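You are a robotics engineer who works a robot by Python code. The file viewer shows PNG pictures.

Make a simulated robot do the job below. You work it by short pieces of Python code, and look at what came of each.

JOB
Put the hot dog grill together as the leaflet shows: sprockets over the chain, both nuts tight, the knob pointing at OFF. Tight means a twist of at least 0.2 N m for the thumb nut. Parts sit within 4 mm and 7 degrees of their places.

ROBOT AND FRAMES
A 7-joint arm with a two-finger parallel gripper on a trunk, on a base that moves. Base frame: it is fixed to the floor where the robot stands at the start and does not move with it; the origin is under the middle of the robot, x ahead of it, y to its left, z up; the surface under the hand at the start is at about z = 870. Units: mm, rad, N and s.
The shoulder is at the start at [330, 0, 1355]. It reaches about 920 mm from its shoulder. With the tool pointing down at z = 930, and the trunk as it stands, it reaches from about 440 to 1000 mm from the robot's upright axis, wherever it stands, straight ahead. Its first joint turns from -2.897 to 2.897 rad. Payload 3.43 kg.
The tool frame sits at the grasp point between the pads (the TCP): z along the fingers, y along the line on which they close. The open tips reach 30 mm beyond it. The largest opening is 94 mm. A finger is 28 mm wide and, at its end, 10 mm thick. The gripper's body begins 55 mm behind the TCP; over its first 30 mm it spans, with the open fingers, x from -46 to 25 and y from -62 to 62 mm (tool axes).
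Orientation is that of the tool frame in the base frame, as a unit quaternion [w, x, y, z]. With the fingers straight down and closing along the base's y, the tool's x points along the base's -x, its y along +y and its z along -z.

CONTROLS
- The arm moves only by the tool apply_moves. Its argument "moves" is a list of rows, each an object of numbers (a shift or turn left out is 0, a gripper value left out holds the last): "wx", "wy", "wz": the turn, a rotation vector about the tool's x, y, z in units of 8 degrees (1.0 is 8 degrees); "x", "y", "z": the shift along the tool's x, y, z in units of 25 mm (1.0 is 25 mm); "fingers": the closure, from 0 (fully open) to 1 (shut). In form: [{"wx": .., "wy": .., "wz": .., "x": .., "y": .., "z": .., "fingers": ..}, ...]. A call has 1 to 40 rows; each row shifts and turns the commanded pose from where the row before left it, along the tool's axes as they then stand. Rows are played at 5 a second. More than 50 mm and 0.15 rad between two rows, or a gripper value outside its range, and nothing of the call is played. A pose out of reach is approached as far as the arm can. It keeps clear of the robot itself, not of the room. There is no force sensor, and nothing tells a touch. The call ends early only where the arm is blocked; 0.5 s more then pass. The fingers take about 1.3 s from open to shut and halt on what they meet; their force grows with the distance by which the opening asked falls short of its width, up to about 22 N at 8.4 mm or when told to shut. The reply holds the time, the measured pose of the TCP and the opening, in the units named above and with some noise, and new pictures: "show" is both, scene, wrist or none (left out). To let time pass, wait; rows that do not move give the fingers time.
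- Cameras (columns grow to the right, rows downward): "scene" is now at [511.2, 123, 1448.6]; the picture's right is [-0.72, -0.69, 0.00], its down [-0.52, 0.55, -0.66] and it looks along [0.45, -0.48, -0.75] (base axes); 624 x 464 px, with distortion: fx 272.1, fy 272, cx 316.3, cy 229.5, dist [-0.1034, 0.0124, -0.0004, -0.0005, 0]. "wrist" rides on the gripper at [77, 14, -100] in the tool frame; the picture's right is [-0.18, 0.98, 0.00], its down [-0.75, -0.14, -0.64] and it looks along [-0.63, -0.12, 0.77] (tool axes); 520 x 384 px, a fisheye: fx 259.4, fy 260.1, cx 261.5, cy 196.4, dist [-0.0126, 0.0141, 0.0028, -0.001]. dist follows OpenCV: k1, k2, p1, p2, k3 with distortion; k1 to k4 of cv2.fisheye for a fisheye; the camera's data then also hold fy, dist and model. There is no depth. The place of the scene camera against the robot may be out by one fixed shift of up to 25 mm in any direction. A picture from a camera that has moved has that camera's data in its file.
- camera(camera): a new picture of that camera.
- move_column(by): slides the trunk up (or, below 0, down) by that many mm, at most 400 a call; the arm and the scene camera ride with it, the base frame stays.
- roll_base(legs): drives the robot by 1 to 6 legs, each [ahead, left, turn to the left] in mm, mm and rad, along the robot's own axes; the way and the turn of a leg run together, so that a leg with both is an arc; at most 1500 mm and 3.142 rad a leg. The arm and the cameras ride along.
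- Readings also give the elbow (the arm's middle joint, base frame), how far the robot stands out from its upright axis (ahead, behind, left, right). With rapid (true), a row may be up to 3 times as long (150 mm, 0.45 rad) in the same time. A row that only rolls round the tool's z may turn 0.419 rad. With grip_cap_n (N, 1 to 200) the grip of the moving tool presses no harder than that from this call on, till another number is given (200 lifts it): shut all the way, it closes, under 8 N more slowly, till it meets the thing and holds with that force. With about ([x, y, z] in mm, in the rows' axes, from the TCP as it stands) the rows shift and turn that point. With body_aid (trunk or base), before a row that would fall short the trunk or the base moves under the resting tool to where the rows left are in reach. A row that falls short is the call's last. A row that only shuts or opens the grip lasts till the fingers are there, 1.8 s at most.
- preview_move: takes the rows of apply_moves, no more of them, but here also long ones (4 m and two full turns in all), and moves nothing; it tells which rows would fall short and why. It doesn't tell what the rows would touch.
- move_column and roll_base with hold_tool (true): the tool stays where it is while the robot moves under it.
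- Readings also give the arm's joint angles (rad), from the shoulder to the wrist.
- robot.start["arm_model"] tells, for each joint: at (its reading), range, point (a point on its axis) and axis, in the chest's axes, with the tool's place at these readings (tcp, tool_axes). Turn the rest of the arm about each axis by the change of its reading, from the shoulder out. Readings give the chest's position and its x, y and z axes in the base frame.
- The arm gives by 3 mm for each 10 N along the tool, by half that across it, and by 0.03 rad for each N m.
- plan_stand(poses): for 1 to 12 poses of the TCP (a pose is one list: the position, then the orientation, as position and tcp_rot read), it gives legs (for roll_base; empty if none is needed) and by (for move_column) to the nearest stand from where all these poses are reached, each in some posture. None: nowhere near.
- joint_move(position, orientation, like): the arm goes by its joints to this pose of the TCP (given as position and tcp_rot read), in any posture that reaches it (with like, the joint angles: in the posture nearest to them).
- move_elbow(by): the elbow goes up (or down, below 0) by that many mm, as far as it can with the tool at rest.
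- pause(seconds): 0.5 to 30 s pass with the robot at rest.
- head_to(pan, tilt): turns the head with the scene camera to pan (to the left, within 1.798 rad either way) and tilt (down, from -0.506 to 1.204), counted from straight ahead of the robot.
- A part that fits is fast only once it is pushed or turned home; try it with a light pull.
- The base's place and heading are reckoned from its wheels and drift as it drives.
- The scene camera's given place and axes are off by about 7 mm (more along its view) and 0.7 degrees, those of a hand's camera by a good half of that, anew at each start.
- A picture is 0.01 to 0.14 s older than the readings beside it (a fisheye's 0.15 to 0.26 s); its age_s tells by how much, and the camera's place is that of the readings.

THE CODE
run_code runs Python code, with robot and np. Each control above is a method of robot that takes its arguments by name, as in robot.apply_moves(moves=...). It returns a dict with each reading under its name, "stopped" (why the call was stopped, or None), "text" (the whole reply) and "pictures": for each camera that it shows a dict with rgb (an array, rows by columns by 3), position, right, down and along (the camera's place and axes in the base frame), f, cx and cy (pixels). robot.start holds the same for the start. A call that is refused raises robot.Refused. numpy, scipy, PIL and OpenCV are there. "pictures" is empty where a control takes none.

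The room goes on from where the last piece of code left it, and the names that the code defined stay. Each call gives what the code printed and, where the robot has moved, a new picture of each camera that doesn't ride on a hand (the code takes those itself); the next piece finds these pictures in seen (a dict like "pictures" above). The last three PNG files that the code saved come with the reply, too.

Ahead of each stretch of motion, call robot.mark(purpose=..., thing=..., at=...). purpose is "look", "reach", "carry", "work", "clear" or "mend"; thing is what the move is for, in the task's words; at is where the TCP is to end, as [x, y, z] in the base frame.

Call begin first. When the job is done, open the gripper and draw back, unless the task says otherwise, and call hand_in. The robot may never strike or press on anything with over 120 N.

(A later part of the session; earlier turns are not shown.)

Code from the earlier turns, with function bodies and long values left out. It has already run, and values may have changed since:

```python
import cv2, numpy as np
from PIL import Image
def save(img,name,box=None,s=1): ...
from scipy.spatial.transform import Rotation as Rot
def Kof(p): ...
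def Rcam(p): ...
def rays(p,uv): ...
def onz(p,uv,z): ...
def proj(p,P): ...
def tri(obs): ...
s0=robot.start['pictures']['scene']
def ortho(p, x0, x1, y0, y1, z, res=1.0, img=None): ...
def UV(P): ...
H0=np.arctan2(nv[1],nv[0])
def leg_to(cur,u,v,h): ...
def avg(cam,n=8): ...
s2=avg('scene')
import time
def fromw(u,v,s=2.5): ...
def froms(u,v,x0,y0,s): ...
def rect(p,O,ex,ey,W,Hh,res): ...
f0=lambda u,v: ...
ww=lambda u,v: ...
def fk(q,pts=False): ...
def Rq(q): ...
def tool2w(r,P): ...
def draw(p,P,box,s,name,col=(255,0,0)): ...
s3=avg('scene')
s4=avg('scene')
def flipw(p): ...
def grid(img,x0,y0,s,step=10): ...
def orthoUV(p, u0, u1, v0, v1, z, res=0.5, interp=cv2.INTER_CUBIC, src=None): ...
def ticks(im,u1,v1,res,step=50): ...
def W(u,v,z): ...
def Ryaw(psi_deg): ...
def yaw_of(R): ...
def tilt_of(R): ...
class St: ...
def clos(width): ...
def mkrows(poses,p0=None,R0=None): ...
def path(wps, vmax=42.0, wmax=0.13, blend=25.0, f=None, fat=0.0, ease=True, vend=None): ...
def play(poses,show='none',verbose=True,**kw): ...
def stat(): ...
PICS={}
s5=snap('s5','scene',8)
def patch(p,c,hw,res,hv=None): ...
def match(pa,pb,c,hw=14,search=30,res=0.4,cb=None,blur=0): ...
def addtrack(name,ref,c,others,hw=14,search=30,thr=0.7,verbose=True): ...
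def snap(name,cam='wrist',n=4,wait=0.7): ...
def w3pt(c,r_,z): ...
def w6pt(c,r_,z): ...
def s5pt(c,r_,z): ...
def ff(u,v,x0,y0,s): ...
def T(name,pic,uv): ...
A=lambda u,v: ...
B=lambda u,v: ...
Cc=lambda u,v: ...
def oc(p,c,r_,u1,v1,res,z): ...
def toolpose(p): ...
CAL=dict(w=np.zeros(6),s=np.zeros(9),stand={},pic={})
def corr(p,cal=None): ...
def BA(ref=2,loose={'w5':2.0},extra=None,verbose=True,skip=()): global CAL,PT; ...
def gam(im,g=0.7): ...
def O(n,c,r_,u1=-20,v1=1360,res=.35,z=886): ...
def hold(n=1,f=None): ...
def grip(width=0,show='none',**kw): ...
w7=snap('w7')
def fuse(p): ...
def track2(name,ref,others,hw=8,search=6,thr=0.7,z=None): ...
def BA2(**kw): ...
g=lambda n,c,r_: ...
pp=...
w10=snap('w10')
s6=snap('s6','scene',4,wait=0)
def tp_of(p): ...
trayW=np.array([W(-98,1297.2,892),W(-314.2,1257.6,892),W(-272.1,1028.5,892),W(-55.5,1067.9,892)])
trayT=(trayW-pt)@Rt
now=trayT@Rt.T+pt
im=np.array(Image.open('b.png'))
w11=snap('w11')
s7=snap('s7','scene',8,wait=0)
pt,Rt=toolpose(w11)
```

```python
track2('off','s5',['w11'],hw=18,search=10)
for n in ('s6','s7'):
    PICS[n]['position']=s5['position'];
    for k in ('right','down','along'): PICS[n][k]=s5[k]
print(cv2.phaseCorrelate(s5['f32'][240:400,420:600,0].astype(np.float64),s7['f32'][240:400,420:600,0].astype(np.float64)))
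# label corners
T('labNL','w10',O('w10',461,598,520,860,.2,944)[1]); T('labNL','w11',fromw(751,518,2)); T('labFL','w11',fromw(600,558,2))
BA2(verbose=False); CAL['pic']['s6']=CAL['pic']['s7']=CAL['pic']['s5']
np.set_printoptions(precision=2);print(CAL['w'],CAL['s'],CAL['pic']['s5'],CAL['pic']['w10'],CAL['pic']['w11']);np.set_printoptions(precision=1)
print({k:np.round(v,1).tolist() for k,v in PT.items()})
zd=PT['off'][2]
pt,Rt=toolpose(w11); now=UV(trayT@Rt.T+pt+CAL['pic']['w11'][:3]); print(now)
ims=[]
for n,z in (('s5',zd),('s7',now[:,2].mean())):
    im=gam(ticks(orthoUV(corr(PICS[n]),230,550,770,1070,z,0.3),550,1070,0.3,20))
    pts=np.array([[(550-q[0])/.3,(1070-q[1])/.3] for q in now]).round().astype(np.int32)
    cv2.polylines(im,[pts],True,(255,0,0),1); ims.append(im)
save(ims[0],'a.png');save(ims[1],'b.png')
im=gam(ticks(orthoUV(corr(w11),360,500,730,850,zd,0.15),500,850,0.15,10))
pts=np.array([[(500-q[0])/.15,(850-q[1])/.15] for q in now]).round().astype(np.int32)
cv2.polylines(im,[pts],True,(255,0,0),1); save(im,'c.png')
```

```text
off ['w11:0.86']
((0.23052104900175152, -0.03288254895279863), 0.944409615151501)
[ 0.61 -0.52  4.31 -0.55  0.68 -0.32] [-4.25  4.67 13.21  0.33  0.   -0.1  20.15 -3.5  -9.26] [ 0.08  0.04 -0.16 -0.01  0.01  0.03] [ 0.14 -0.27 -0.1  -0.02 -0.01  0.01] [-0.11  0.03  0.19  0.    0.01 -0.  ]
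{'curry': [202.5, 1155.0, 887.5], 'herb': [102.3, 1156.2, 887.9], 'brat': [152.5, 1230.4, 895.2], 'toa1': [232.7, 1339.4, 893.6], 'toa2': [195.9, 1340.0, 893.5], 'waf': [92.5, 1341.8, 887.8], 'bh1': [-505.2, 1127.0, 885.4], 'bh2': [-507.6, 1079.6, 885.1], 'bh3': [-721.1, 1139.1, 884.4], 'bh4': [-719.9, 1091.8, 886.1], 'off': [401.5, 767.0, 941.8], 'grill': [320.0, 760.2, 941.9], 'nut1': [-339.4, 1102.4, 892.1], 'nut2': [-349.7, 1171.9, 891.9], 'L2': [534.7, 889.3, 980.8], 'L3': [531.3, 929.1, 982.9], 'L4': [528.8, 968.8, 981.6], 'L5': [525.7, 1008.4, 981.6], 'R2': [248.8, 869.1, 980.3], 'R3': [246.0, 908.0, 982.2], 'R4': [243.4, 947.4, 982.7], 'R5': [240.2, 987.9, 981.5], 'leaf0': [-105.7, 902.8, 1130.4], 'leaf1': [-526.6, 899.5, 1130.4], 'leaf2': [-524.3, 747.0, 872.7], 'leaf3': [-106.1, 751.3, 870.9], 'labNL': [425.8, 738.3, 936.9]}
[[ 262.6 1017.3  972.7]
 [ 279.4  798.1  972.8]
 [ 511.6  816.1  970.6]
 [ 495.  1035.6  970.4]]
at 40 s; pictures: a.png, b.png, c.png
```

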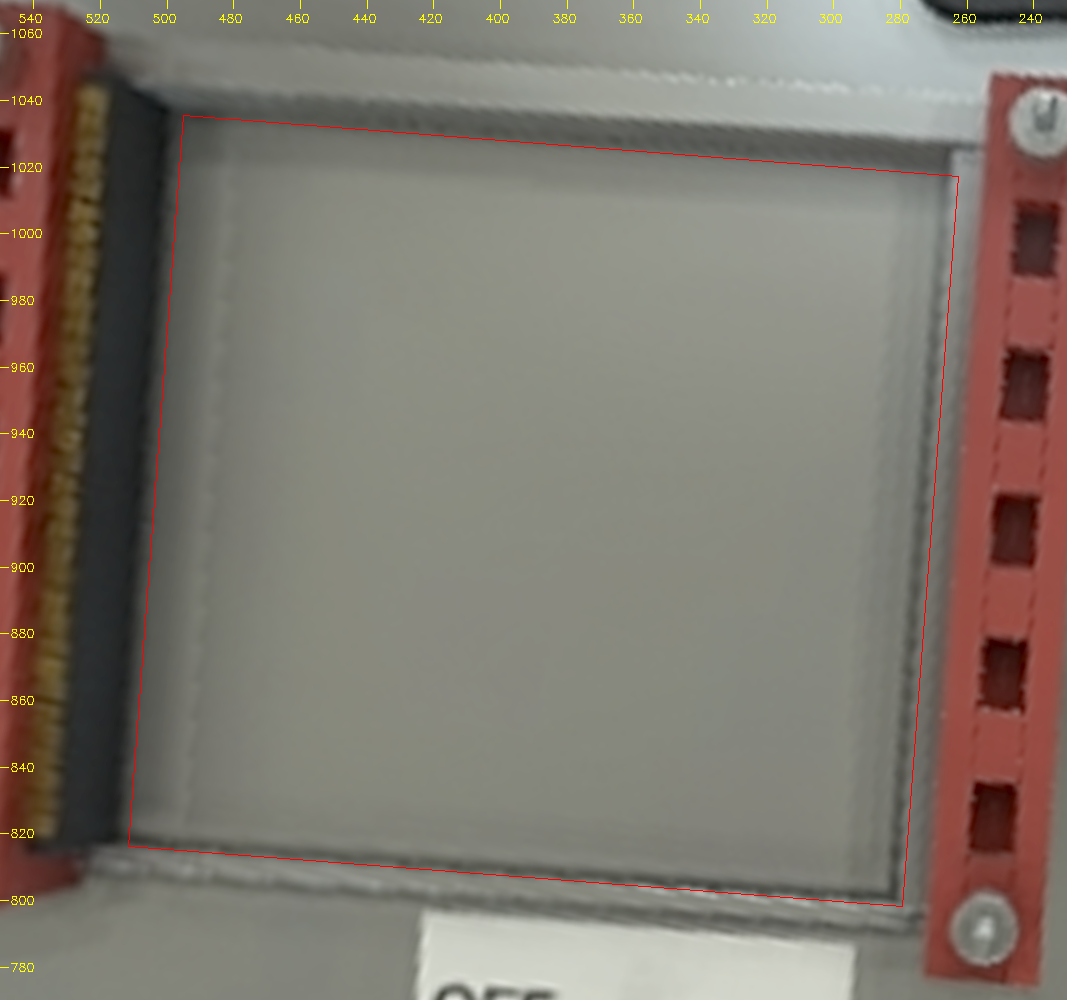

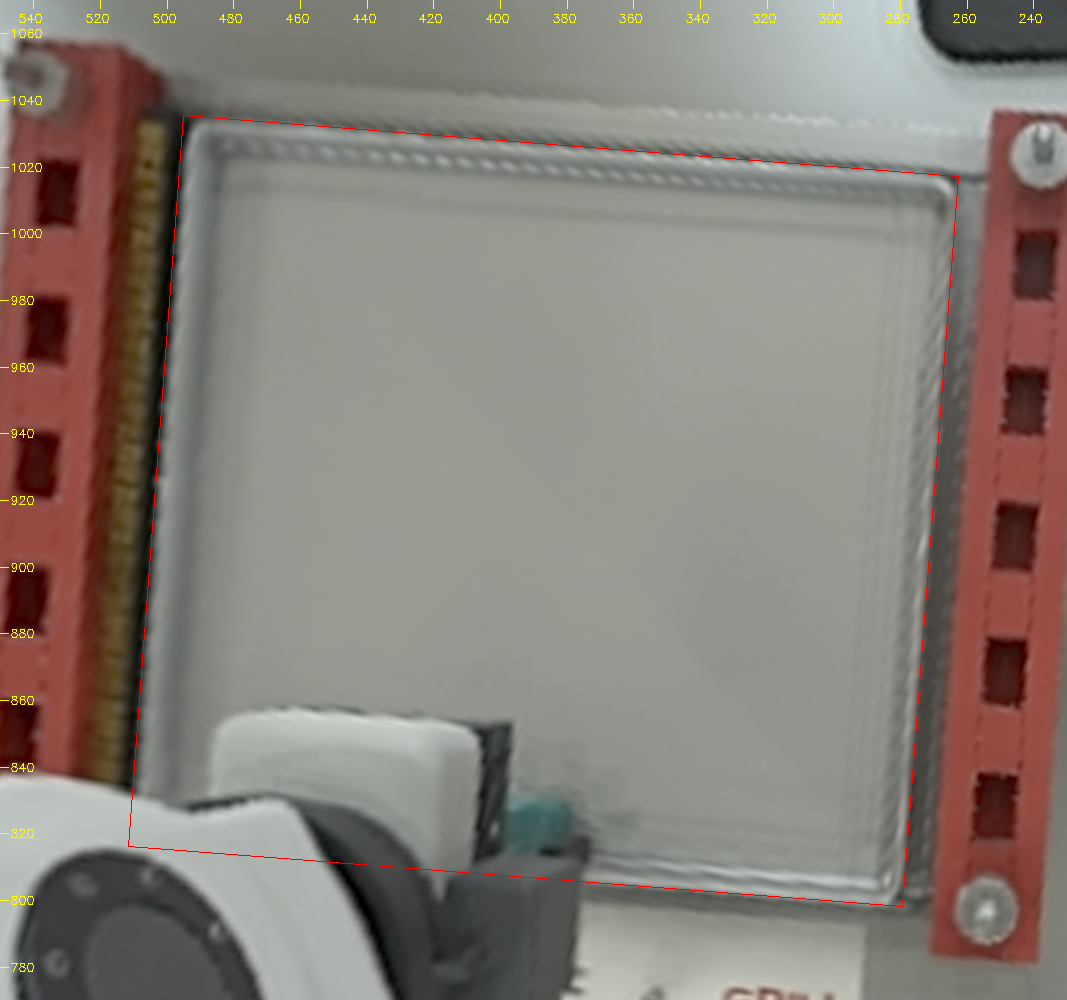

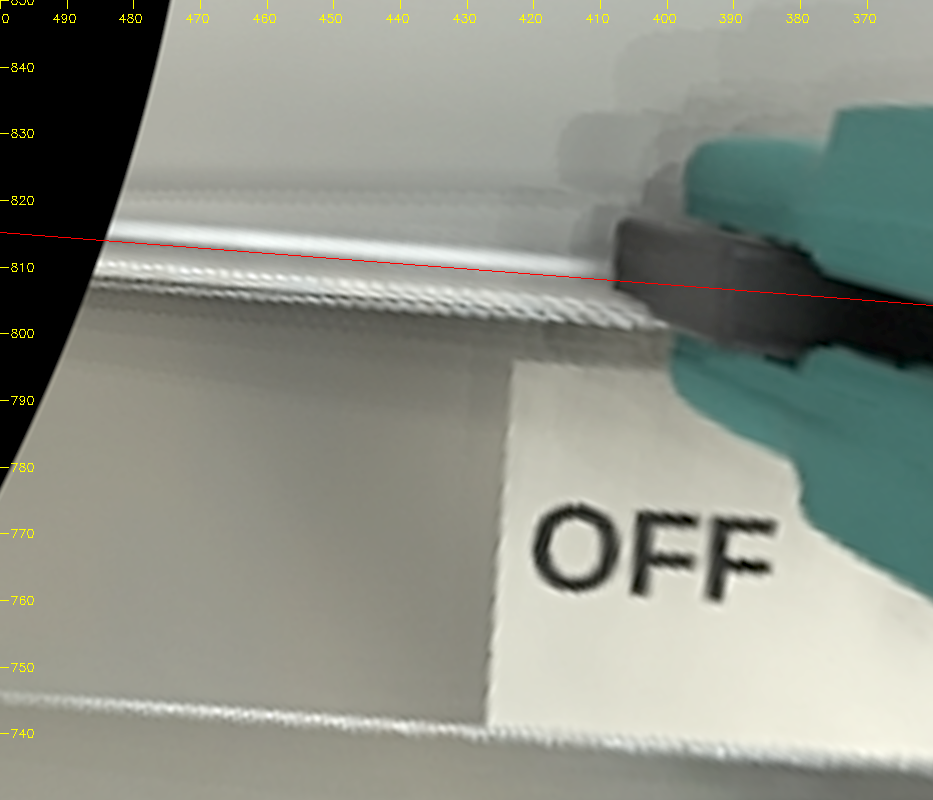

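```python
play(path([(W(400.6,814.0,992),Ryaw(-94.15)),(W(400.6,814.0,980),Ryaw(-94.15))],vmax=4,blend=0,vend=2)+[])
w12=snap('w12'); save(flipw(w12),'a.png',None,2)
s8=snap('s8','scene',8,wait=0)
pt,Rt=toolpose(w12); print('tool',UV(pt),yaw_of(Rt),tilt_of(Rt))
def sameS(p,ref='s5'):
    for k in ('position','right','down','along'): p[k]=PICS[ref][k]
    CAL['pic'][p['name']]=CAL['pic'][ref]
sameS(s8)
save(gam(ticks(orthoUV(corr(s8),230,550,770,1070,955,0.3),550,1070,0.3,20)),'b.png')
def shift(a,b,box):
    x0,y0,x1,y1=box
    g=lambda p:p['f32'][y0:y1,x0:x1].mean(2).astype(np.float32)
    Wm=np.eye(2,3,dtype=np.float32)
    cc,Wm=cv2.findTransformECC(g(a),g(b),Wm,cv2.MOTION_TRANSLATION,(3,100,1e-5),None,1)
    return np.round(Wm[:,2],2),round(cc,3)
print(shift(w11,w12,(465,205,490,232)),shift(w11,w12,(235,112,268,165)))
```

```text
t41.5 meas [398.9 814.5 982.8] yaw -94.41 tilt 0.19 0.13 meas-cmd [-1.7  0.5  2.8] dyaw -0.26 grip 11.6 elbow [ 284.4  516.6 1276.7] chest z 1354.5 q [-2.29, 1.39, 1.86, 1.78, -1.32, -1.33, 2.1]
tool [[398.4 816.2 984. ]] -94.29406254755581 (np.float64(0.1353112883397949), np.float64(0.1802427079557718))
(array([ 0. , -0.3], dtype=float32), 0.955) (array([ 0.2, -0.2], dtype=float32), 0.973)
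at 42 s; pictures: scene, a.png, b.png
```

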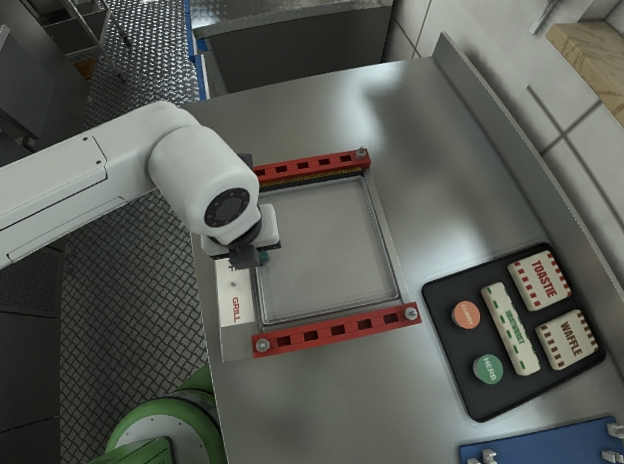

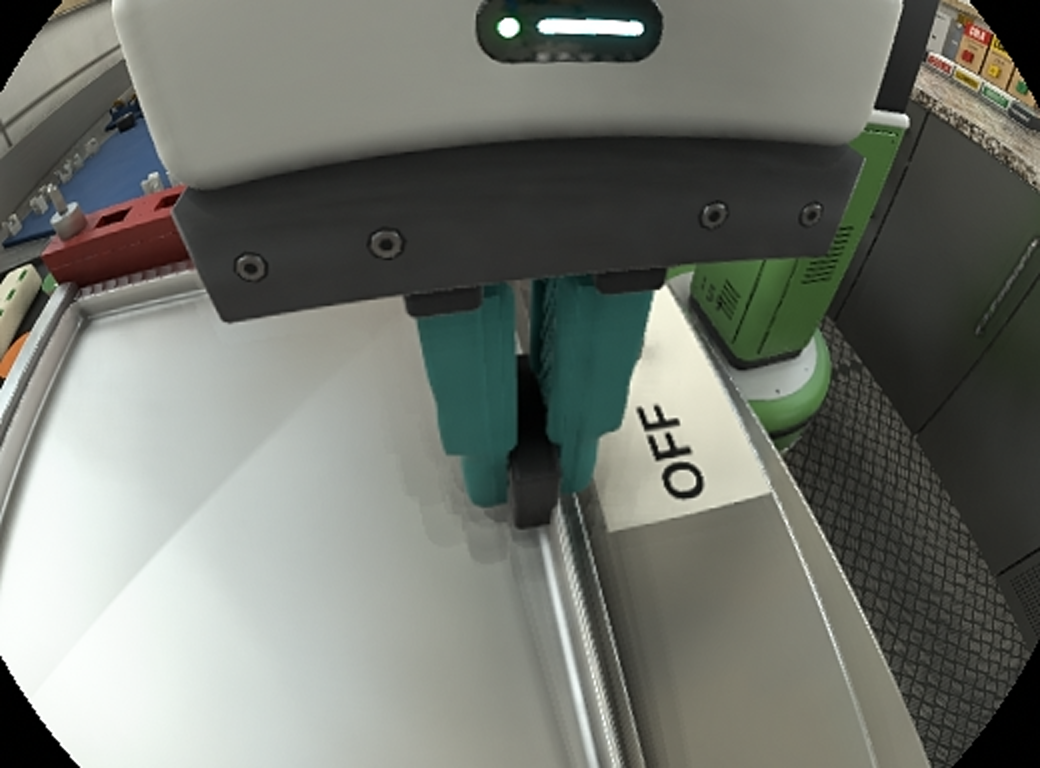

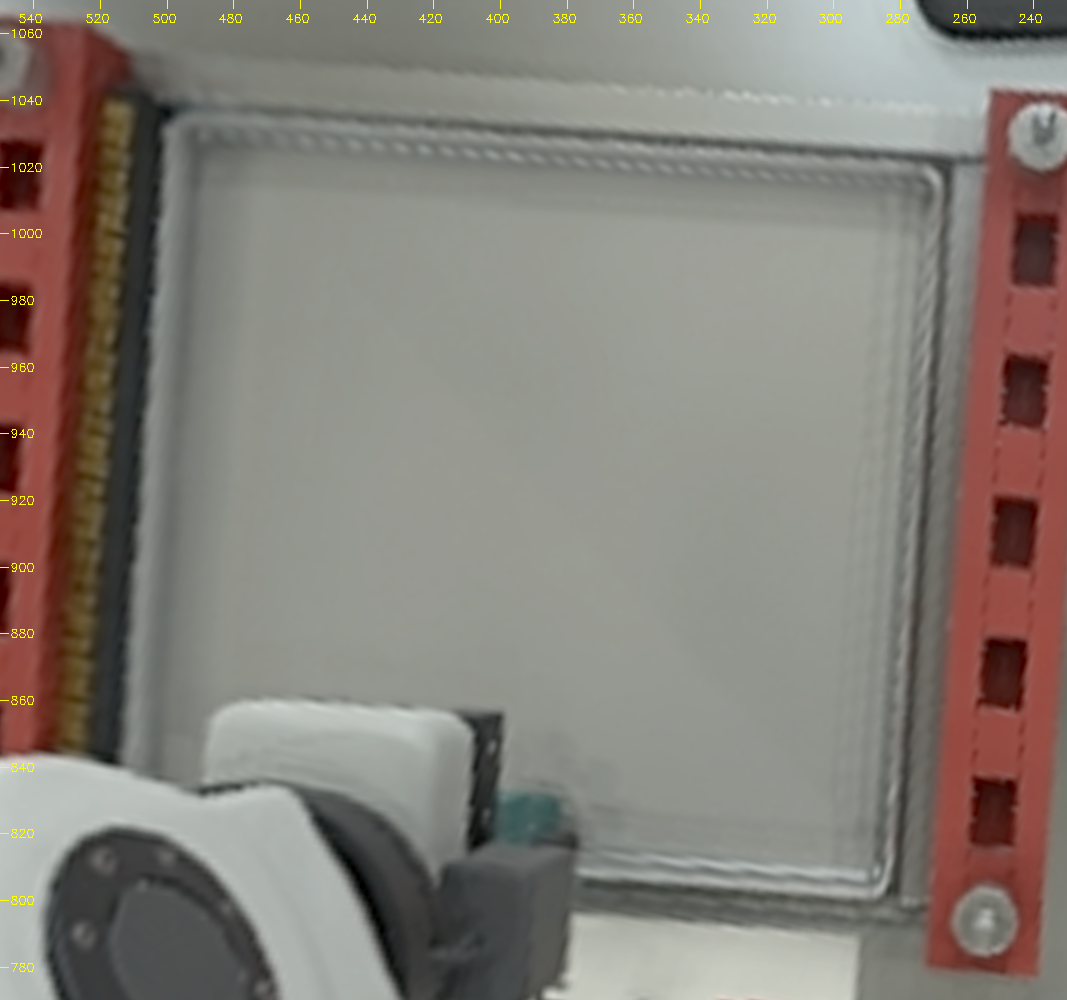

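```python
play(path([(W(400.6,814.0,975),Ryaw(-94.15))],vmax=2.5)+hold(0))
w13=snap('w13'); save(flipw(w13),'a.png',None,2)
pt,Rt=toolpose(w13); print('tool',UV(pt),yaw_of(Rt),tilt_of(Rt))
print(shift(w12,w13,(465,205,490,232)),shift(w12,w13,(235,112,268,165)))
for n in ('w12','w13'):
    uv,sc=match(corr(w11),corr(PICS[n]),PT['off'],18,8); print(n,UV(onz(corr(PICS[n]),uv,PT['off'][2])),sc)
```

```text
t42.5 meas [399.  814.4 982.7] yaw -94.41 tilt 0.12 0.22 meas-cmd [-1.6  0.4  7.7] dyaw -0.26 grip 11.6 elbow [ 284.4  516.6 1276.7] chest z 1354.6 q [-2.29, 1.39, 1.86, 1.78, -1.33, -1.33, 2.1]
tool [[398.5 816.3 984. ]] -94.28835555029434 (np.float64(0.052068907287790185), np.float64(0.2091582920353851))
(array([-0. , -0.1], dtype=float32), 0.997) (array([-0.,  0.], dtype=float32), 0.999)
w12 [[400.6 767.6 941.8]] 0.946106493473053
w13 [[400.6 767.7 941.8]] 0.9484614729881287
at 43 s; pictures: scene, a.png
```

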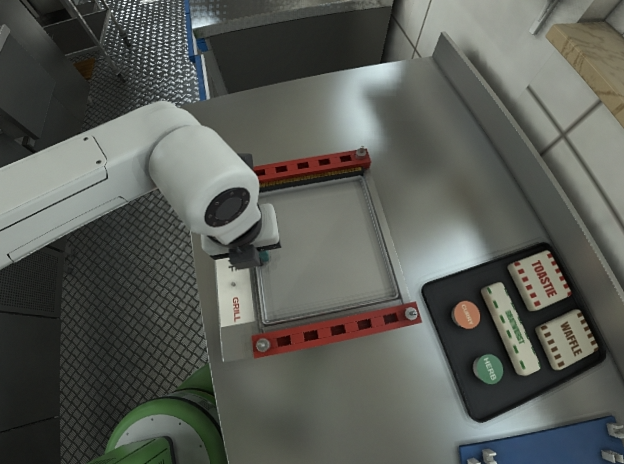

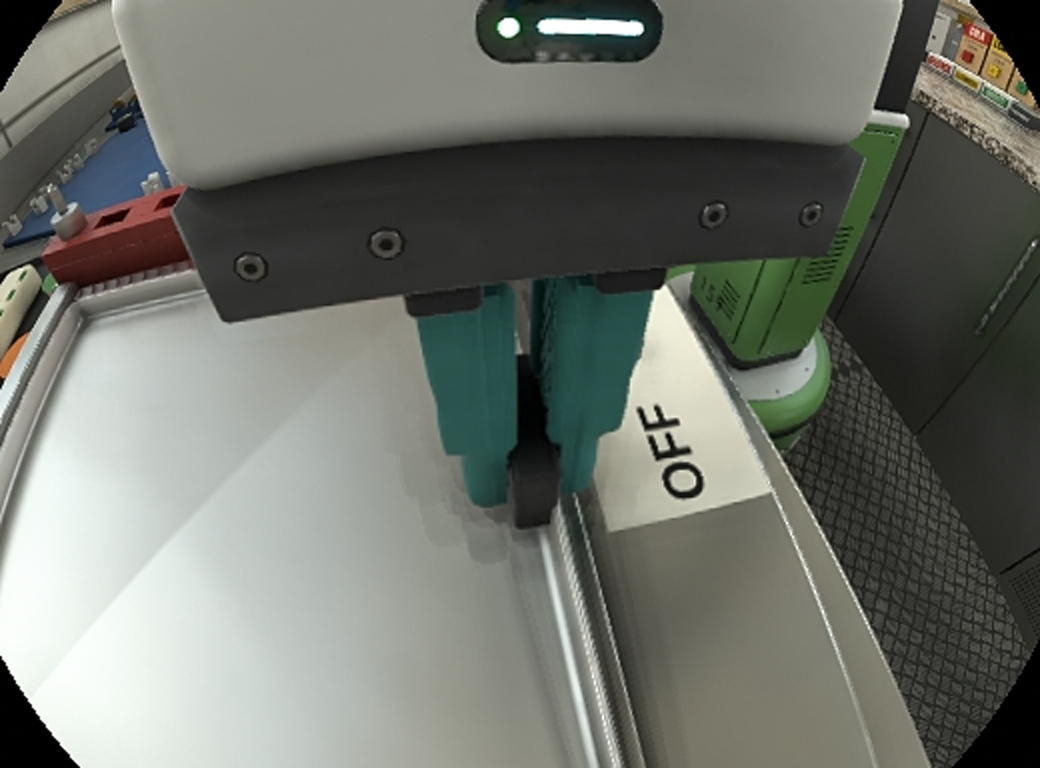

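```python
def crop(p,X,hw,s,flip=True,g=1.0):
    c=proj(corr(p),W(*X))[0]; 
    M=np.array([[1/s,0,c[0]-hw],[0,1/s,c[1]-hw]],np.float32)
    im=cv2.warpAffine(p['rgb'],M,(int(2*hw*s),int(2*hw*s)),flags=cv2.INTER_CUBIC|cv2.WARP_INVERSE_MAP)
    if p['cam']=='wrist' and flip: im=im[::-1,::-1]
    return gam(np.ascontiguousarray(im),g)
def tile(ims,n):
    h=max(i.shape[0] for i in ims); w_=max(i.shape[1] for i in ims)
    out=np.zeros((h*int(np.ceil(len(ims)/n)),w_*n,3),np.uint8)
    for k,i in enumerate(ims): out[(k//n)*h:(k//n)*h+i.shape[0],(k%n)*w_:(k%n)*w_+i.shape[1]]=i
    return out
save(tile([crop(PICS[n],(-329,1036,888),hw,200/hw) for n,hw in (('w7',35),('w8',35),('w9',22),('w6b',22),('w5',14),('w3',12))],3),'a.png')
save(tile([crop(PICS[n],(-120,1322,888),hw,300/hw) for n,hw in (('w7',36),('w6b',36),('w5',36),('w3',30))],2),'b.png')
save(tile([crop(PICS[n],(240,1000,985),hw,350/hw,g=.7) for n,hw in (('w11',45),('w13',45))],2),'c.png')
```

```text
at 43 s; pictures: a.png, b.png, c.png
```

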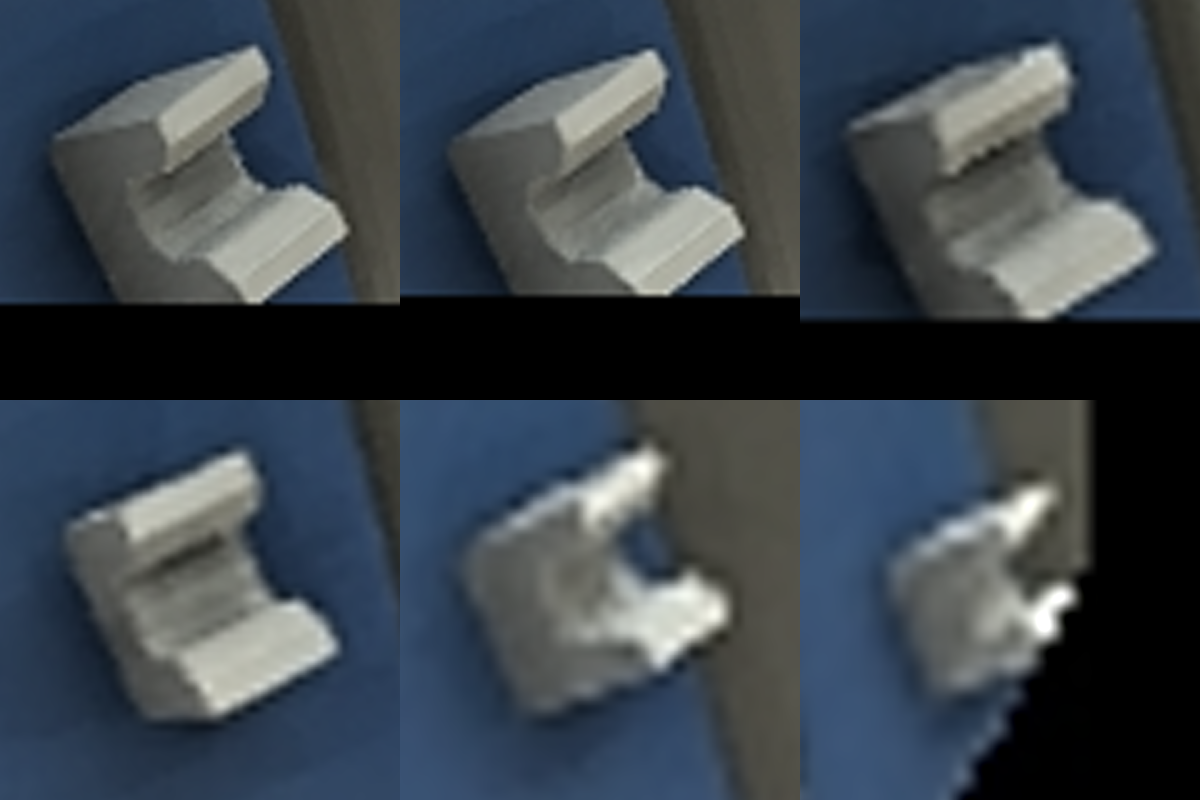

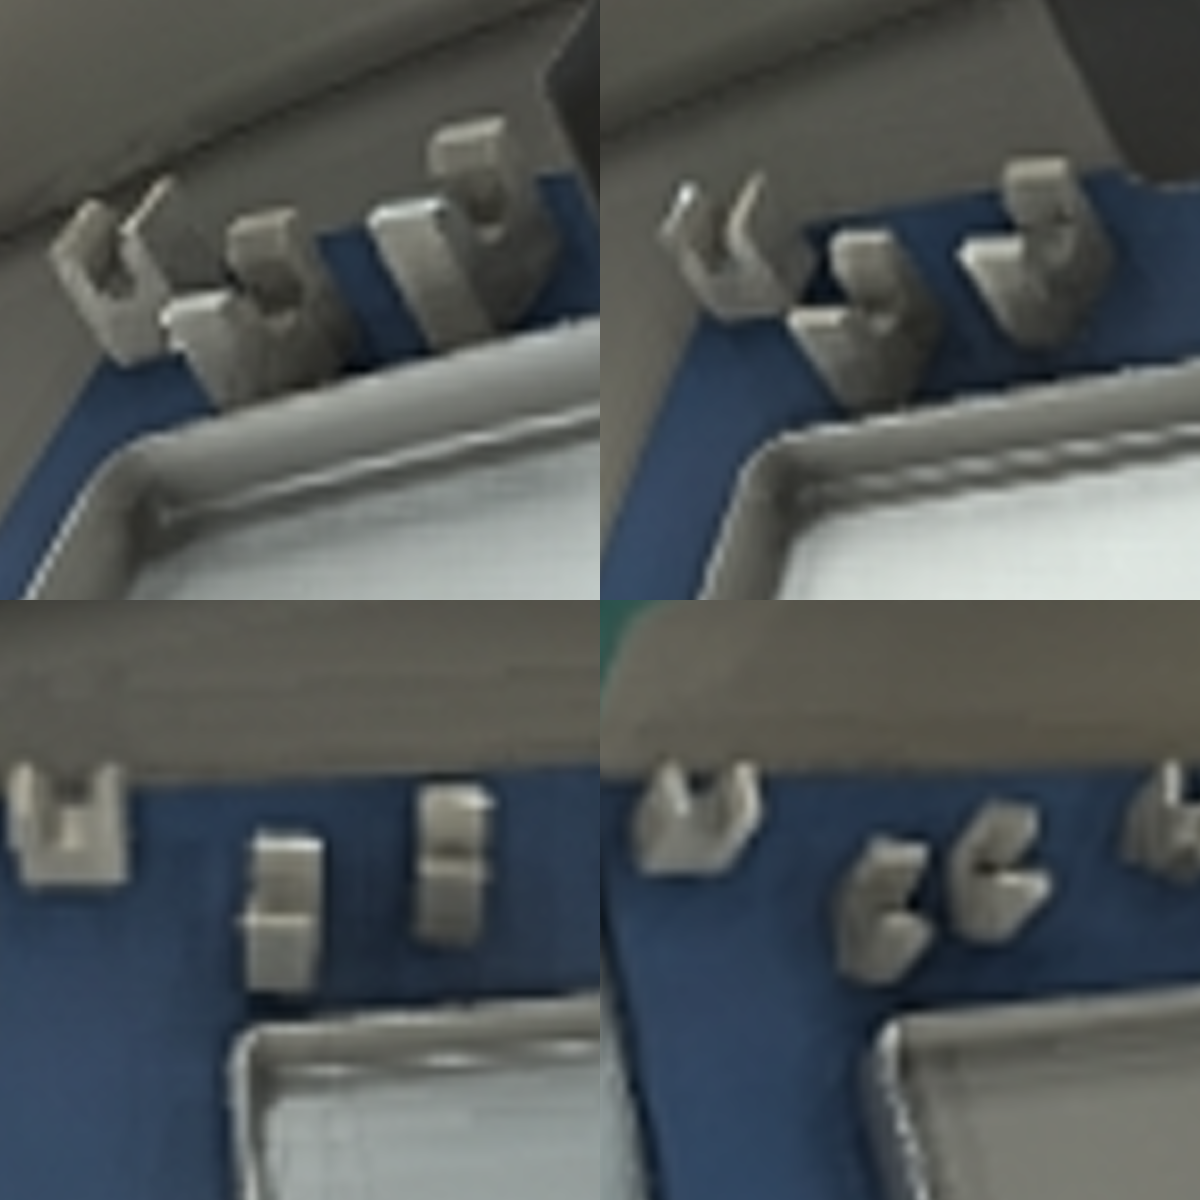

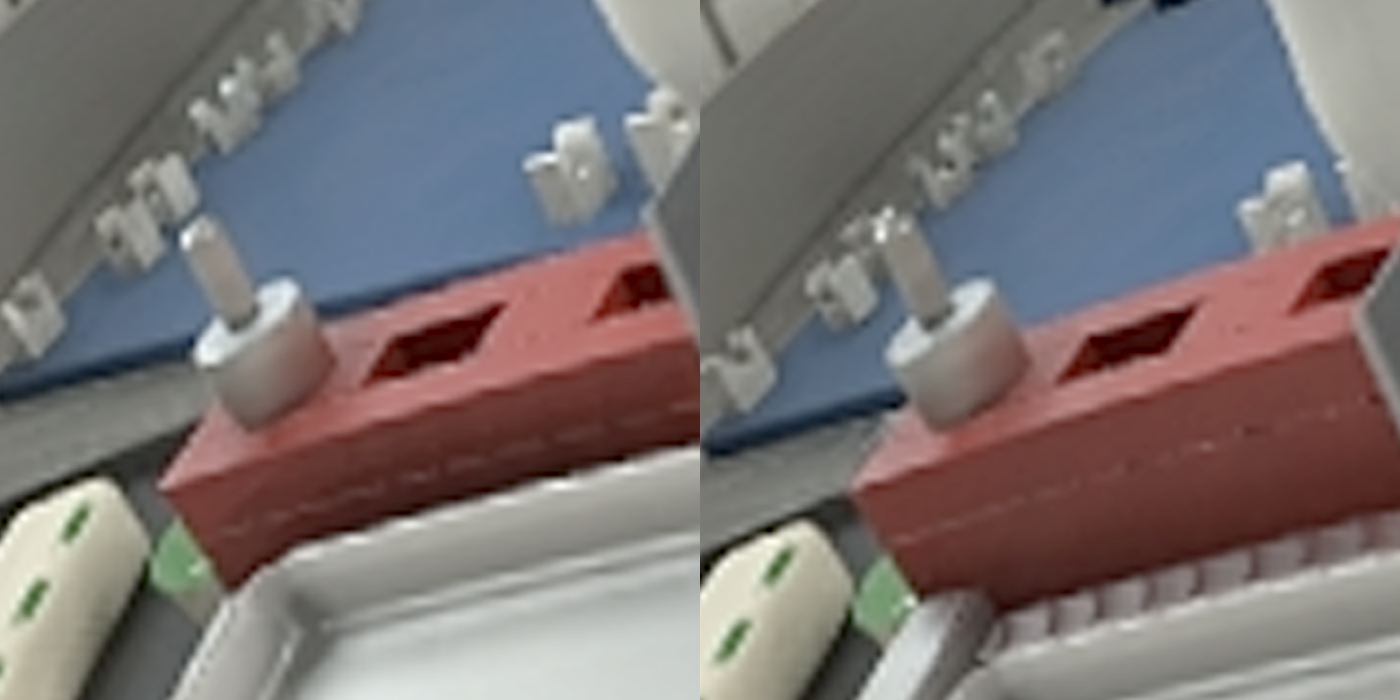

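```python
def bprofile(sh):
    Wd,Th,Hh,a,s,c,zc=sh; pts=[(-Wd/2,0),(Wd/2,0),(Wd/2,Hh),(a,Hh),(s,Hh-c),(s,zc)]
    for t in (45,90,135): pts.append((s*np.cos(np.radians(t)),zc-s*np.sin(np.radians(t))))
    pts+=[(-s,zc),(-s,Hh-c),(-a,Hh),(-Wd/2,Hh)]
    return np.array(pts)
def prism_faces(prof,y0,y1,R,t,cam):
    # profile in local x,z (ccw), extruded along local y. returns painter-ordered list of (id, 3d polygon)
    c=R.T@(cam-t); out=[]; n=len(prof)
    for i in range(n):
        a,b=prof[i],prof[(i+1)%n]; nr=np.array([b[1]-a[1],a[0]-b[0]]); m=(a+b)/2
        if nr@(c[[0,2]]-m)>0: out.append((-np.linalg.norm(c[[0,2]]-m),i,np.array([[a[0],y0,a[1]],[b[0],y0,b[1]],[b[0],y1,b[1]],[a[0],y1,a[1]]])))
    out.sort(key=lambda e:e[0]); F=[(e[1],e[2]) for e in out]
    if c[1]>y1: F.append((n,np.c_[prof[:,0],np.full(n,y1),prof[:,1]]))
    elif c[1]<y0: F.append((n+1,np.c_[prof[:,0],np.full(n,y0),prof[:,1]]))
    return [(i,P@R.T+t) for i,P in F]
SS=8
def render(p,faces,box,nid,blur=0.55):
    x0,y0,x1,y1=box; h,w_=y1-y0,x1-x0
    lab=np.zeros((h*SS,w_*SS),np.uint8)
    allp=proj(p,np.concatenate([f for _,f in faces])); k=0
    for i,f in faces:
        uv=allp[k:k+len(f)]; k+=len(f)
        q=((uv-[x0,y0]+.5)*SS-.5)*16
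        cv2.fillPoly(lab,[np.round(q).astype(np.int32)],int(i)+1,cv2.LINE_8,4)
    ids=np.unique(lab); out=[]
    for i in ids:
        m=cv2.resize((lab==i).astype(np.float32),(w_,h),interpolation=cv2.INTER_AREA)
        out.append(cv2.GaussianBlur(m,(0,0),blur) if blur else m)
    return ids,np.array(out),lab
def photores(p,faces,box,mask=None,blur=0.55,ret=False,bg=None):
    ids,Bm,lab=render(p,faces,box,0,blur); x0,y0,x1,y1=box
    I=p['f32'][y0:y1,x0:x1] if 'f32' in p else p['rgb'][y0:y1,x0:x1].astype(np.float32)
    h,w_=I.shape[:2]; I=I.reshape(-1,3); Bm=Bm.reshape(len(ids),-1).T
    yy,xx=np.mgrid[:h,:w_]; xx=(xx.ravel()/w_-.5); yy=(yy.ravel()/h-.5)
    A_=np.c_[Bm,Bm[:,0]*xx,Bm[:,0]*yy]
    m=np.ones(h*w_,bool) if mask is None else mask.ravel()
    co=np.linalg.solve(A_[m].T@A_[m]+1e-3*np.eye(A_.shape[1]),A_[m].T@I[m]); e=(A_@co-I)*m[:,None]
    if ret: return (A_@co).reshape(h,w_,3),I.reshape(h,w_,3),lab
    return e.ravel()
def Rz(psi): return Rot.from_euler('z',H0+np.radians(psi)).as_matrix()
# bearing local: x across the prongs, y along the slot. psi=0: x along +v, y along +u
def bfaces(p,pose,sh,z0):
    return prism_faces(bprofile(sh),-sh[1]/2,sh[1]/2,Rz(pose[2]),W(pose[0],pose[1],z0),np.array(p['position']))
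def boxof(p,faces,m=4):
    uv=proj(p,np.concatenate([f for _,f in faces])); h,w_=p['rgb'].shape[:2]
    return (max(int(uv[:,0].min()-m),0),max(int(uv[:,1].min()-m),0),min(int(uv[:,0].max()+m+2),w_),min(int(uv[:,1].max()+m+2),h))
def nearmask(p,faces,box,d=3):
    ids,Bm,lab=render(p,faces,box,0,0); fg=(Bm[0]<0.5) if ids[0]==0 else np.ones(Bm[0].shape,bool)
    return cv2.dilate(fg.astype(np.uint8),cv2.getStructuringElement(cv2.MORPH_ELLIPSE,(2*d+1,2*d+1)))>0
def gn(fun,x0,steps,iters=12,prior=None,c=25.):
    x=np.array(x0,float); steps=np.array(steps,float)
    cost=lambda e: np.sum(np.sqrt(1+(e/c)**2)-1)
    e=fun(x); cur=cost(e); lam=1e-3
    for it in range(iters):
        J=np.array([(fun(x+np.eye(len(x))[i]*steps[i])-fun(x-np.eye(len(x))[i]*steps[i]))/2 for i in range(len(x))]).T
        wt=1/np.sqrt(1+(e/c)**2); Hs=J.T@(J*wt[:,None]); g_=J.T@(wt*e); ok=False
        for tr_ in range(6):
            d=-np.linalg.solve(Hs+lam*np.diag(np.diag(Hs)+1e-9),g_); d=np.clip(d,-8,8)
            best=None
            for mult in (1,2):
                e2=fun(x+d*steps*mult); c2=cost(e2)
                if c2<cur and (best is None or c2<best[0]): best=(c2,e2,mult)
            if best: cur,e=best[0],best[1]; x=x+d*steps*best[2]; ok=True; lam/=3; break
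            lam=lam*10+0.01
        if not ok or np.abs(d).max()<0.03: break
    return x,np.sqrt(np.mean(e**2))
def overlay(p,faces,box,s=None,size=300,g=0.8):
    x0,y0,x1,y1=box; s=size/max(x1-x0,y1-y0) if s is None else s
    im=gam(cv2.resize(p['rgb'][y0:y1,x0:x1],None,fx=s,fy=s,interpolation=cv2.INTER_CUBIC),g)
    ids,Bm,lab=render(p,faces,box,0,0); lab=cv2.resize(lab,(im.shape[1],im.shape[0]),interpolation=cv2.INTER_NEAREST)
    ed=(lab!=np.roll(lab,1,0))|(lab!=np.roll(lab,1,1)); ed[0]=0; ed[:,0]=0
    im[ed]=(im[ed]*0.3+np.array([255,60,255])*0.7).astype(np.uint8)
    return np.ascontiguousarray(im[::-1,::-1]) if p['cam']=='wrist' else im
sh=np.array([20,12,24,8,5,4,15.]); views=[corr(PICS[n]) for n in ('w7','w8','w9','w6b','w5')]
x=np.r_[-325,1037,0,876,sh,np.zeros(2*len(views))]
for rep in range(3):
    boxes=[boxof(p,bfaces(p,x[:3],x[4:11],x[3]),6) for p in views]; masks=[nearmask(p,bfaces(p,x[:3],x[4:11],x[3]),b,4) for p,b in zip(views,boxes)]
    def fun(x):
        out=[photores(p,bfaces(p,x[:3]+np.r_[x[11+2*i:13+2*i],0],x[4:11],x[3]),b,m) for i,(p,b,m) in enumerate(zip(views,boxes,masks))]
        return np.concatenate(out+[np.repeat(x[11:],30)*15])
    t=time.time(); x,e=gn(fun,x,[.2,.2,1,.2]+[.2]*7+[.2]*(2*len(views)),iters=8); print(np.round(x,2).tolist(),e,time.time()-t)
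save(tile([overlay(p,bfaces(p,x[:3]+np.r_[x[11+2*i:13+2*i],0],x[4:11],x[3]),b,size=400) for i,(p,b) in enumerate(zip(views,boxes))],3),'a.png')
```

```text
[-328.96, 1037.31, -1.31, 879.31, 19.54, 12.05, 20.04, 9.62, 4.78, 3.41, 12.59, 0.01, 0.04, 0.27, 0.12, 0.0, -0.3, 0.05, -0.16, -0.08, 0.31] 9.428633680389993 6.6800336837768555
[-328.7, 1037.43, -1.34, 878.59, 19.23, 11.82, 20.4, 9.39, 4.81, 2.67, 13.45, -0.05, 0.13, 0.23, 0.16, -0.16, -0.36, -0.11, -0.45, 0.08, 0.53] 9.586207951637103 6.485088348388672
[-329.02, 1037.12, -1.46, 878.06, 19.72, 11.89, 19.75, 6.98, 4.33, 3.4, 12.69, -0.02, 0.09, 0.26, 0.14, -0.04, -0.36, 0.03, -0.31, -0.09, 0.55] 8.077978355446293 6.446568250656128
at 43 s; pictures: a.png
```

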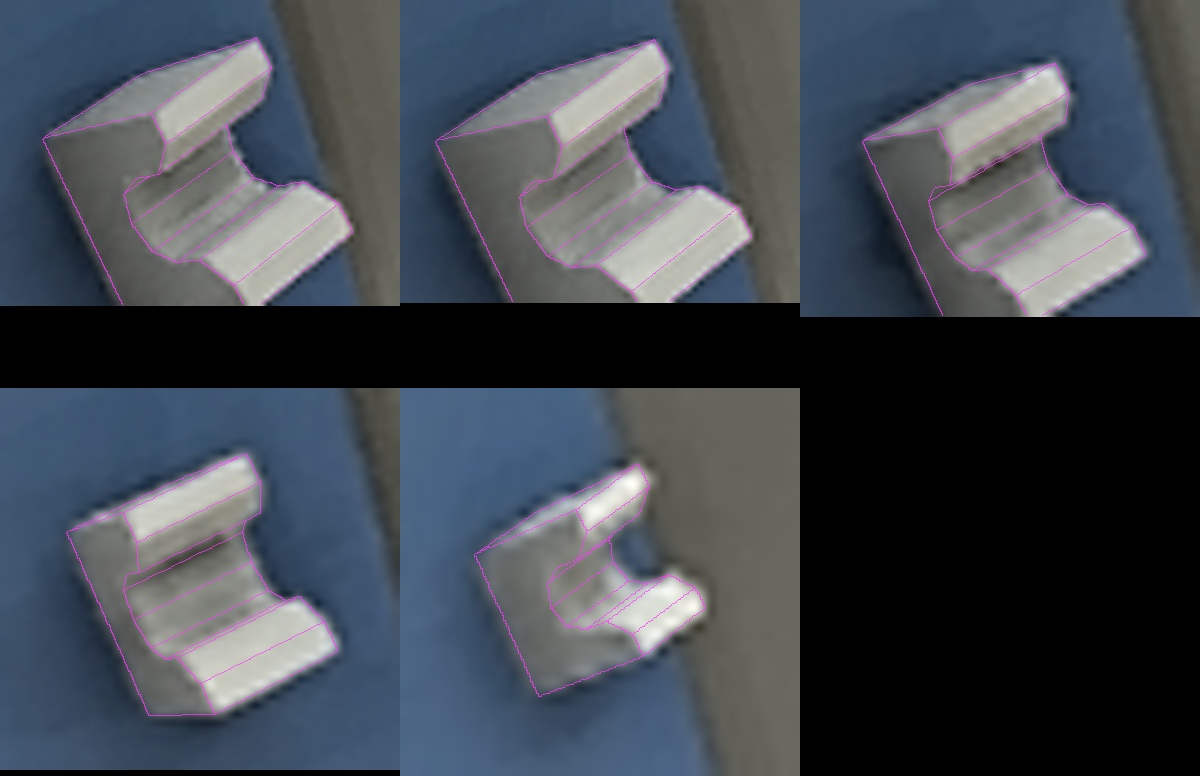

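```python
SH=np.array([20,12,20.3,7,4.35,3.3,13.]); ZM=877.5
def fitb(names,pose,multi=False,sh=None,z0=None,verbose=False,excl=None,free=True):
    sh=SH if sh is None else sh; z0=ZM if z0 is None else z0
    views=[corr(PICS[n]) for n in names]; best=None
    for dy in ((0,30,60,90,120,150) if multi else (0,)):
        x=np.array(pose,float)+[0,0,dy]
        for rep in range(2):
            boxes=[boxof(p,bfaces(p,x,sh,z0),5) for p in views]; masks=[nearmask(p,bfaces(p,x,sh,z0),b,3) for p,b in zip(views,boxes)]
            if excl is not None: masks=[m&~excl(p)[b[1]:b[3],b[0]:b[2]] for m,p,b in zip(masks,views,boxes)]
            fun=lambda x: np.concatenate([photores(p,bfaces(p,x,sh,z0),b,m) for p,b,m in zip(views,boxes,masks)])
            x,e=gn(fun,x,[.3,.3,2],iters=8)
        e=e*np.sqrt(sum(m.size for m in masks)/sum(m.sum() for m in masks))
        if best is None or e<best[1]: best=(x,e,boxes)
    x,e,boxes=best; x[2]=(x[2]+90)%180-90
    return x,e,[overlay(p,bfaces(p,x,sh,z0),b,size=150) for p,b in zip(views,boxes)]
B0={0:(-36,1066),1:(-31,1099),2:(-83,1346),3:(-114,1313),4:(-145,1316),5:(-201,1315),6:(-235,1314),7:(-282,1310),8:(-365,1208),9:(-329,1037)}
BP={}; ims=[]
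for k,b in B0.items():
    names={0:['w3','s4','s3'],1:['w3','w5','s4'],6:['w3','s3','s4'],7:['w3','s3','s4'],9:['w6b','w5','s4']}.get(k,['w3','w5','s4'])
    x,e,im=fitb(names,[b[0],b[1],0],multi=True); BP[k]=x; ims+=im; print(k,x,round(e,1))
save(tile(ims,9),'a.png')
```

```text
0 [ -33.3 1070.3   82.8] 14.7
1 [ -29.9 1100.7   76.3] 15.0
2 [ -83.3 1350.8   76.9] 10.3
3 [-115.9 1319.7  -21.4] 16.1
4 [-148.2 1321.9  -20.2] 9.8
5 [-201.7 1320.2   52.4] 13.8
6 [-237.4 1317.    44.7] 15.7
7 [-284.8 1309.3   87.6] 8.0
8 [-371.3 1210.1   -4.8] 10.8
9 [-329.1 1037.    -0.8] 13.6
at 43 s; pictures: a.png
```

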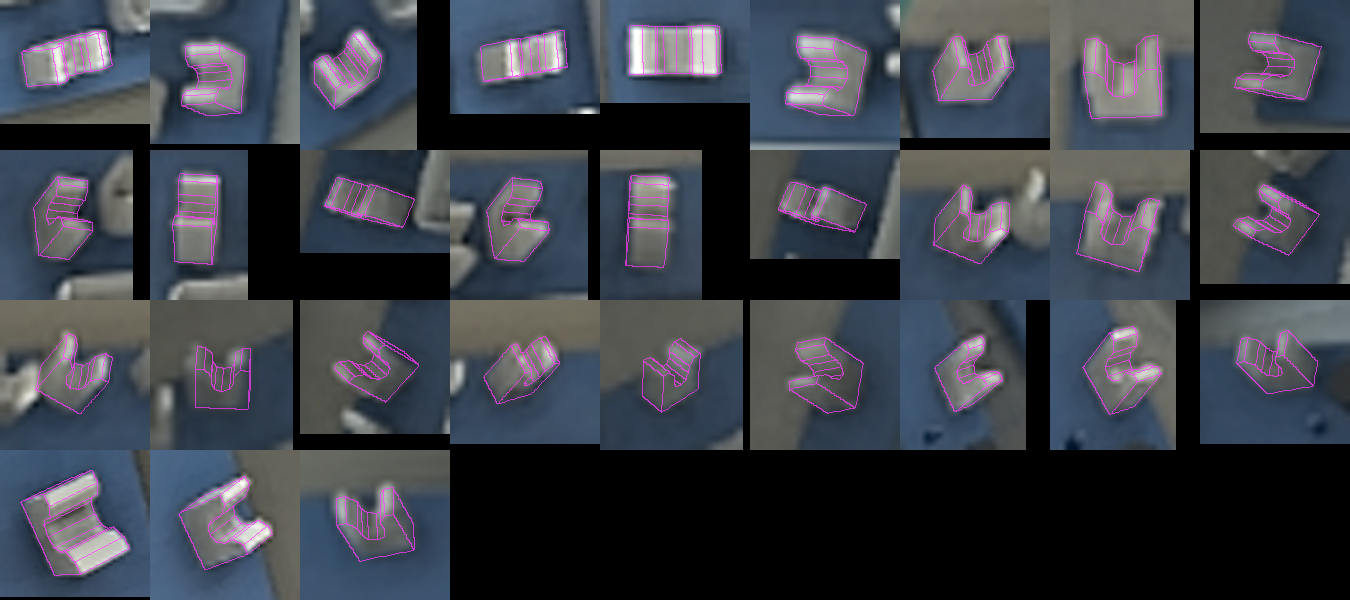

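```python
save(tile([cv2.resize(s3['rgb'][25:85,430:500],None,fx=7,fy=7,interpolation=cv2.INTER_CUBIC),cv2.resize(s2['rgb'][30:90,545:615],None,fx=7,fy=7,interpolation=cv2.INTER_CUBIC),cv2.resize(s0['rgb'][20:80,495:565],None,fx=7,fy=7,interpolation=cv2.INTER_CUBIC)],3),'a.png')
cs3,cs2,cs0,cs5,cw3,cw5=[corr(PICS[n]) for n in ('s3','s2','s0','s5','w3','w5')]
print('sill corner',*tri([(cs3,ww(957,108)),(cs2,ww(1190,120)),(cs0,(546,50))]),UV(tri([(cs3,ww(957,108)),(cs2,ww(1190,120)),(cs0,(546,50))])[0]))
X,e=tri([(cs5,ww(1108,48)),(cs0,(118,88))]); print('sill left corner',UV(X),e)
X,e=tri([(cs3,ww(803,237)),(cs2,ww(897,196)),(corr(s4),ww(115,97))]); print('splash top',UV(X),e)
X,e=tri([(cs3,ww(797,276)),(cs2,ww(884,238)),(corr(s4),ww(153,137))]); print('splash bottom',UV(X),e)
print('splash base',UV(onz(cw3,[fromw(100,488,2),fromw(340,462,2),fromw(700,410,2)],870)))
```

```text
sill corner [  710.6 -1749.8  1129. ] [3.8, 4.2, 1.8] [[-1265.   1402.4  1129. ]]
sill left corner [[ 621.4 1434.9 1135.8]] [1.6, 1.6]
splash top [[-814.1 1455.2  943.6]] [2.2, 3.4, 2.3]
splash bottom [[-815.7 1449.4  863.3]] [4.3, 2.4, 2.2]
splash base [[ 643.6 1424.6  870. ]
 [ 328.5 1427.7  870. ]
 [ -53.5 1424.9  870. ]]
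at 43 s; pictures: a.png
```

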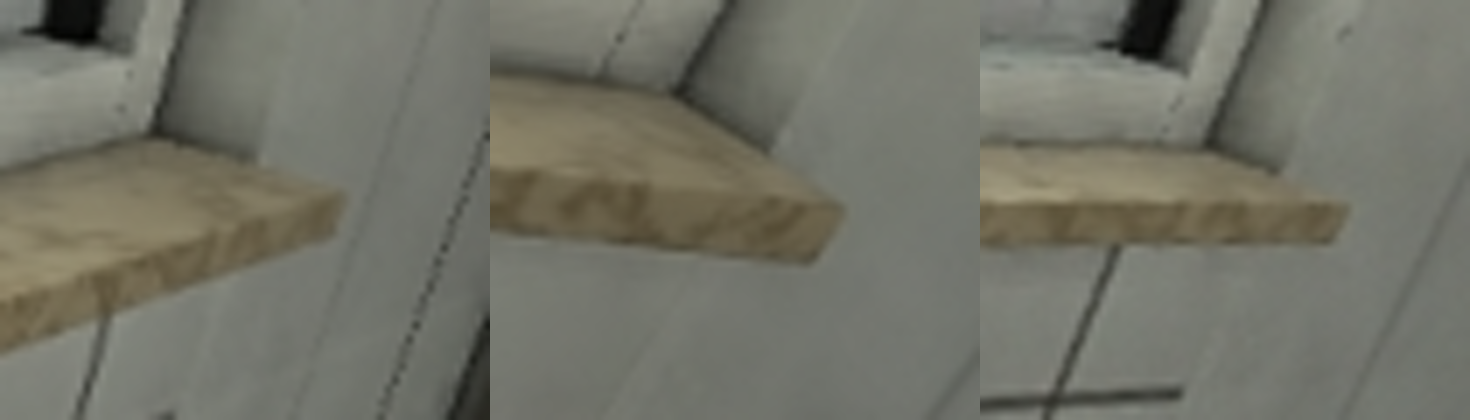

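```python
ims=[ticks(orthoUV(corr(PICS[n]),-450,150,1330,1520,1132,0.5),150,1520,0.5,20) for n in ('s3','w3','w5')]
save(tile(ims,1),'a.png')
def armpts(r):
    p,R,pts=fk(np.array(r['joint angles']),True); Rc=np.array(r['chest axes']).T; c=np.array(r['chest position'])
    return pts@Rc.T+c, Rc@p+c
pts,tcp=armpts(s7['r']); print(UV(pts),UV(tcp))
zz=pts[5,2]; im=ticks(orthoUV(corr(s7),250,560,560,920,zz+10,0.4),560,920,0.4,20)
for q in UV(pts): cv2.drawMarker(im,(int((560-q[0])/.4),int((920-q[1])/.4)),(255,0,0),cv2.MARKER_CROSS,20,1)
save(im,'b.png')
pts,tcp=armpts(s6['r']); print(UV(pts),UV(tcp))
zz=pts[5,2]; im=ticks(orthoUV(corr(s6),250,560,560,920,zz+10,0.4),560,920,0.4,20)
for q in UV(pts): cv2.drawMarker(im,(int((560-q[0])/.4),int((920-q[1])/.4)),(255,0,0),cv2.MARKER_CROSS,20,1)
save(im,'c.png')
```

```text
[[ -12.6  730.  1454.6]
 [ -12.7  730.  1354.6]
 [  69.1  656.6 1336.5]
 [ 282.6  513.4 1284.3]
 [ 359.8  587.7 1252.4]
 [ 397.7  811.9 1202.5]
 [ 397.2  812.3 1132.5]] [[396.  813.  997.5]]
[[ -12.7  730.  1455.1]
 [ -12.8  730.1 1355.1]
 [  68.7  654.2 1351. ]
 [ 283.8  504.7 1336.3]
 [ 360.9  584.3 1321.1]
 [ 393.7  813.2 1294.5]
 [ 393.9  813.2 1224.5]] [[ 394.4  813.1 1089.5]]
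at 43 s; pictures: a.png, b.png, c.png
```

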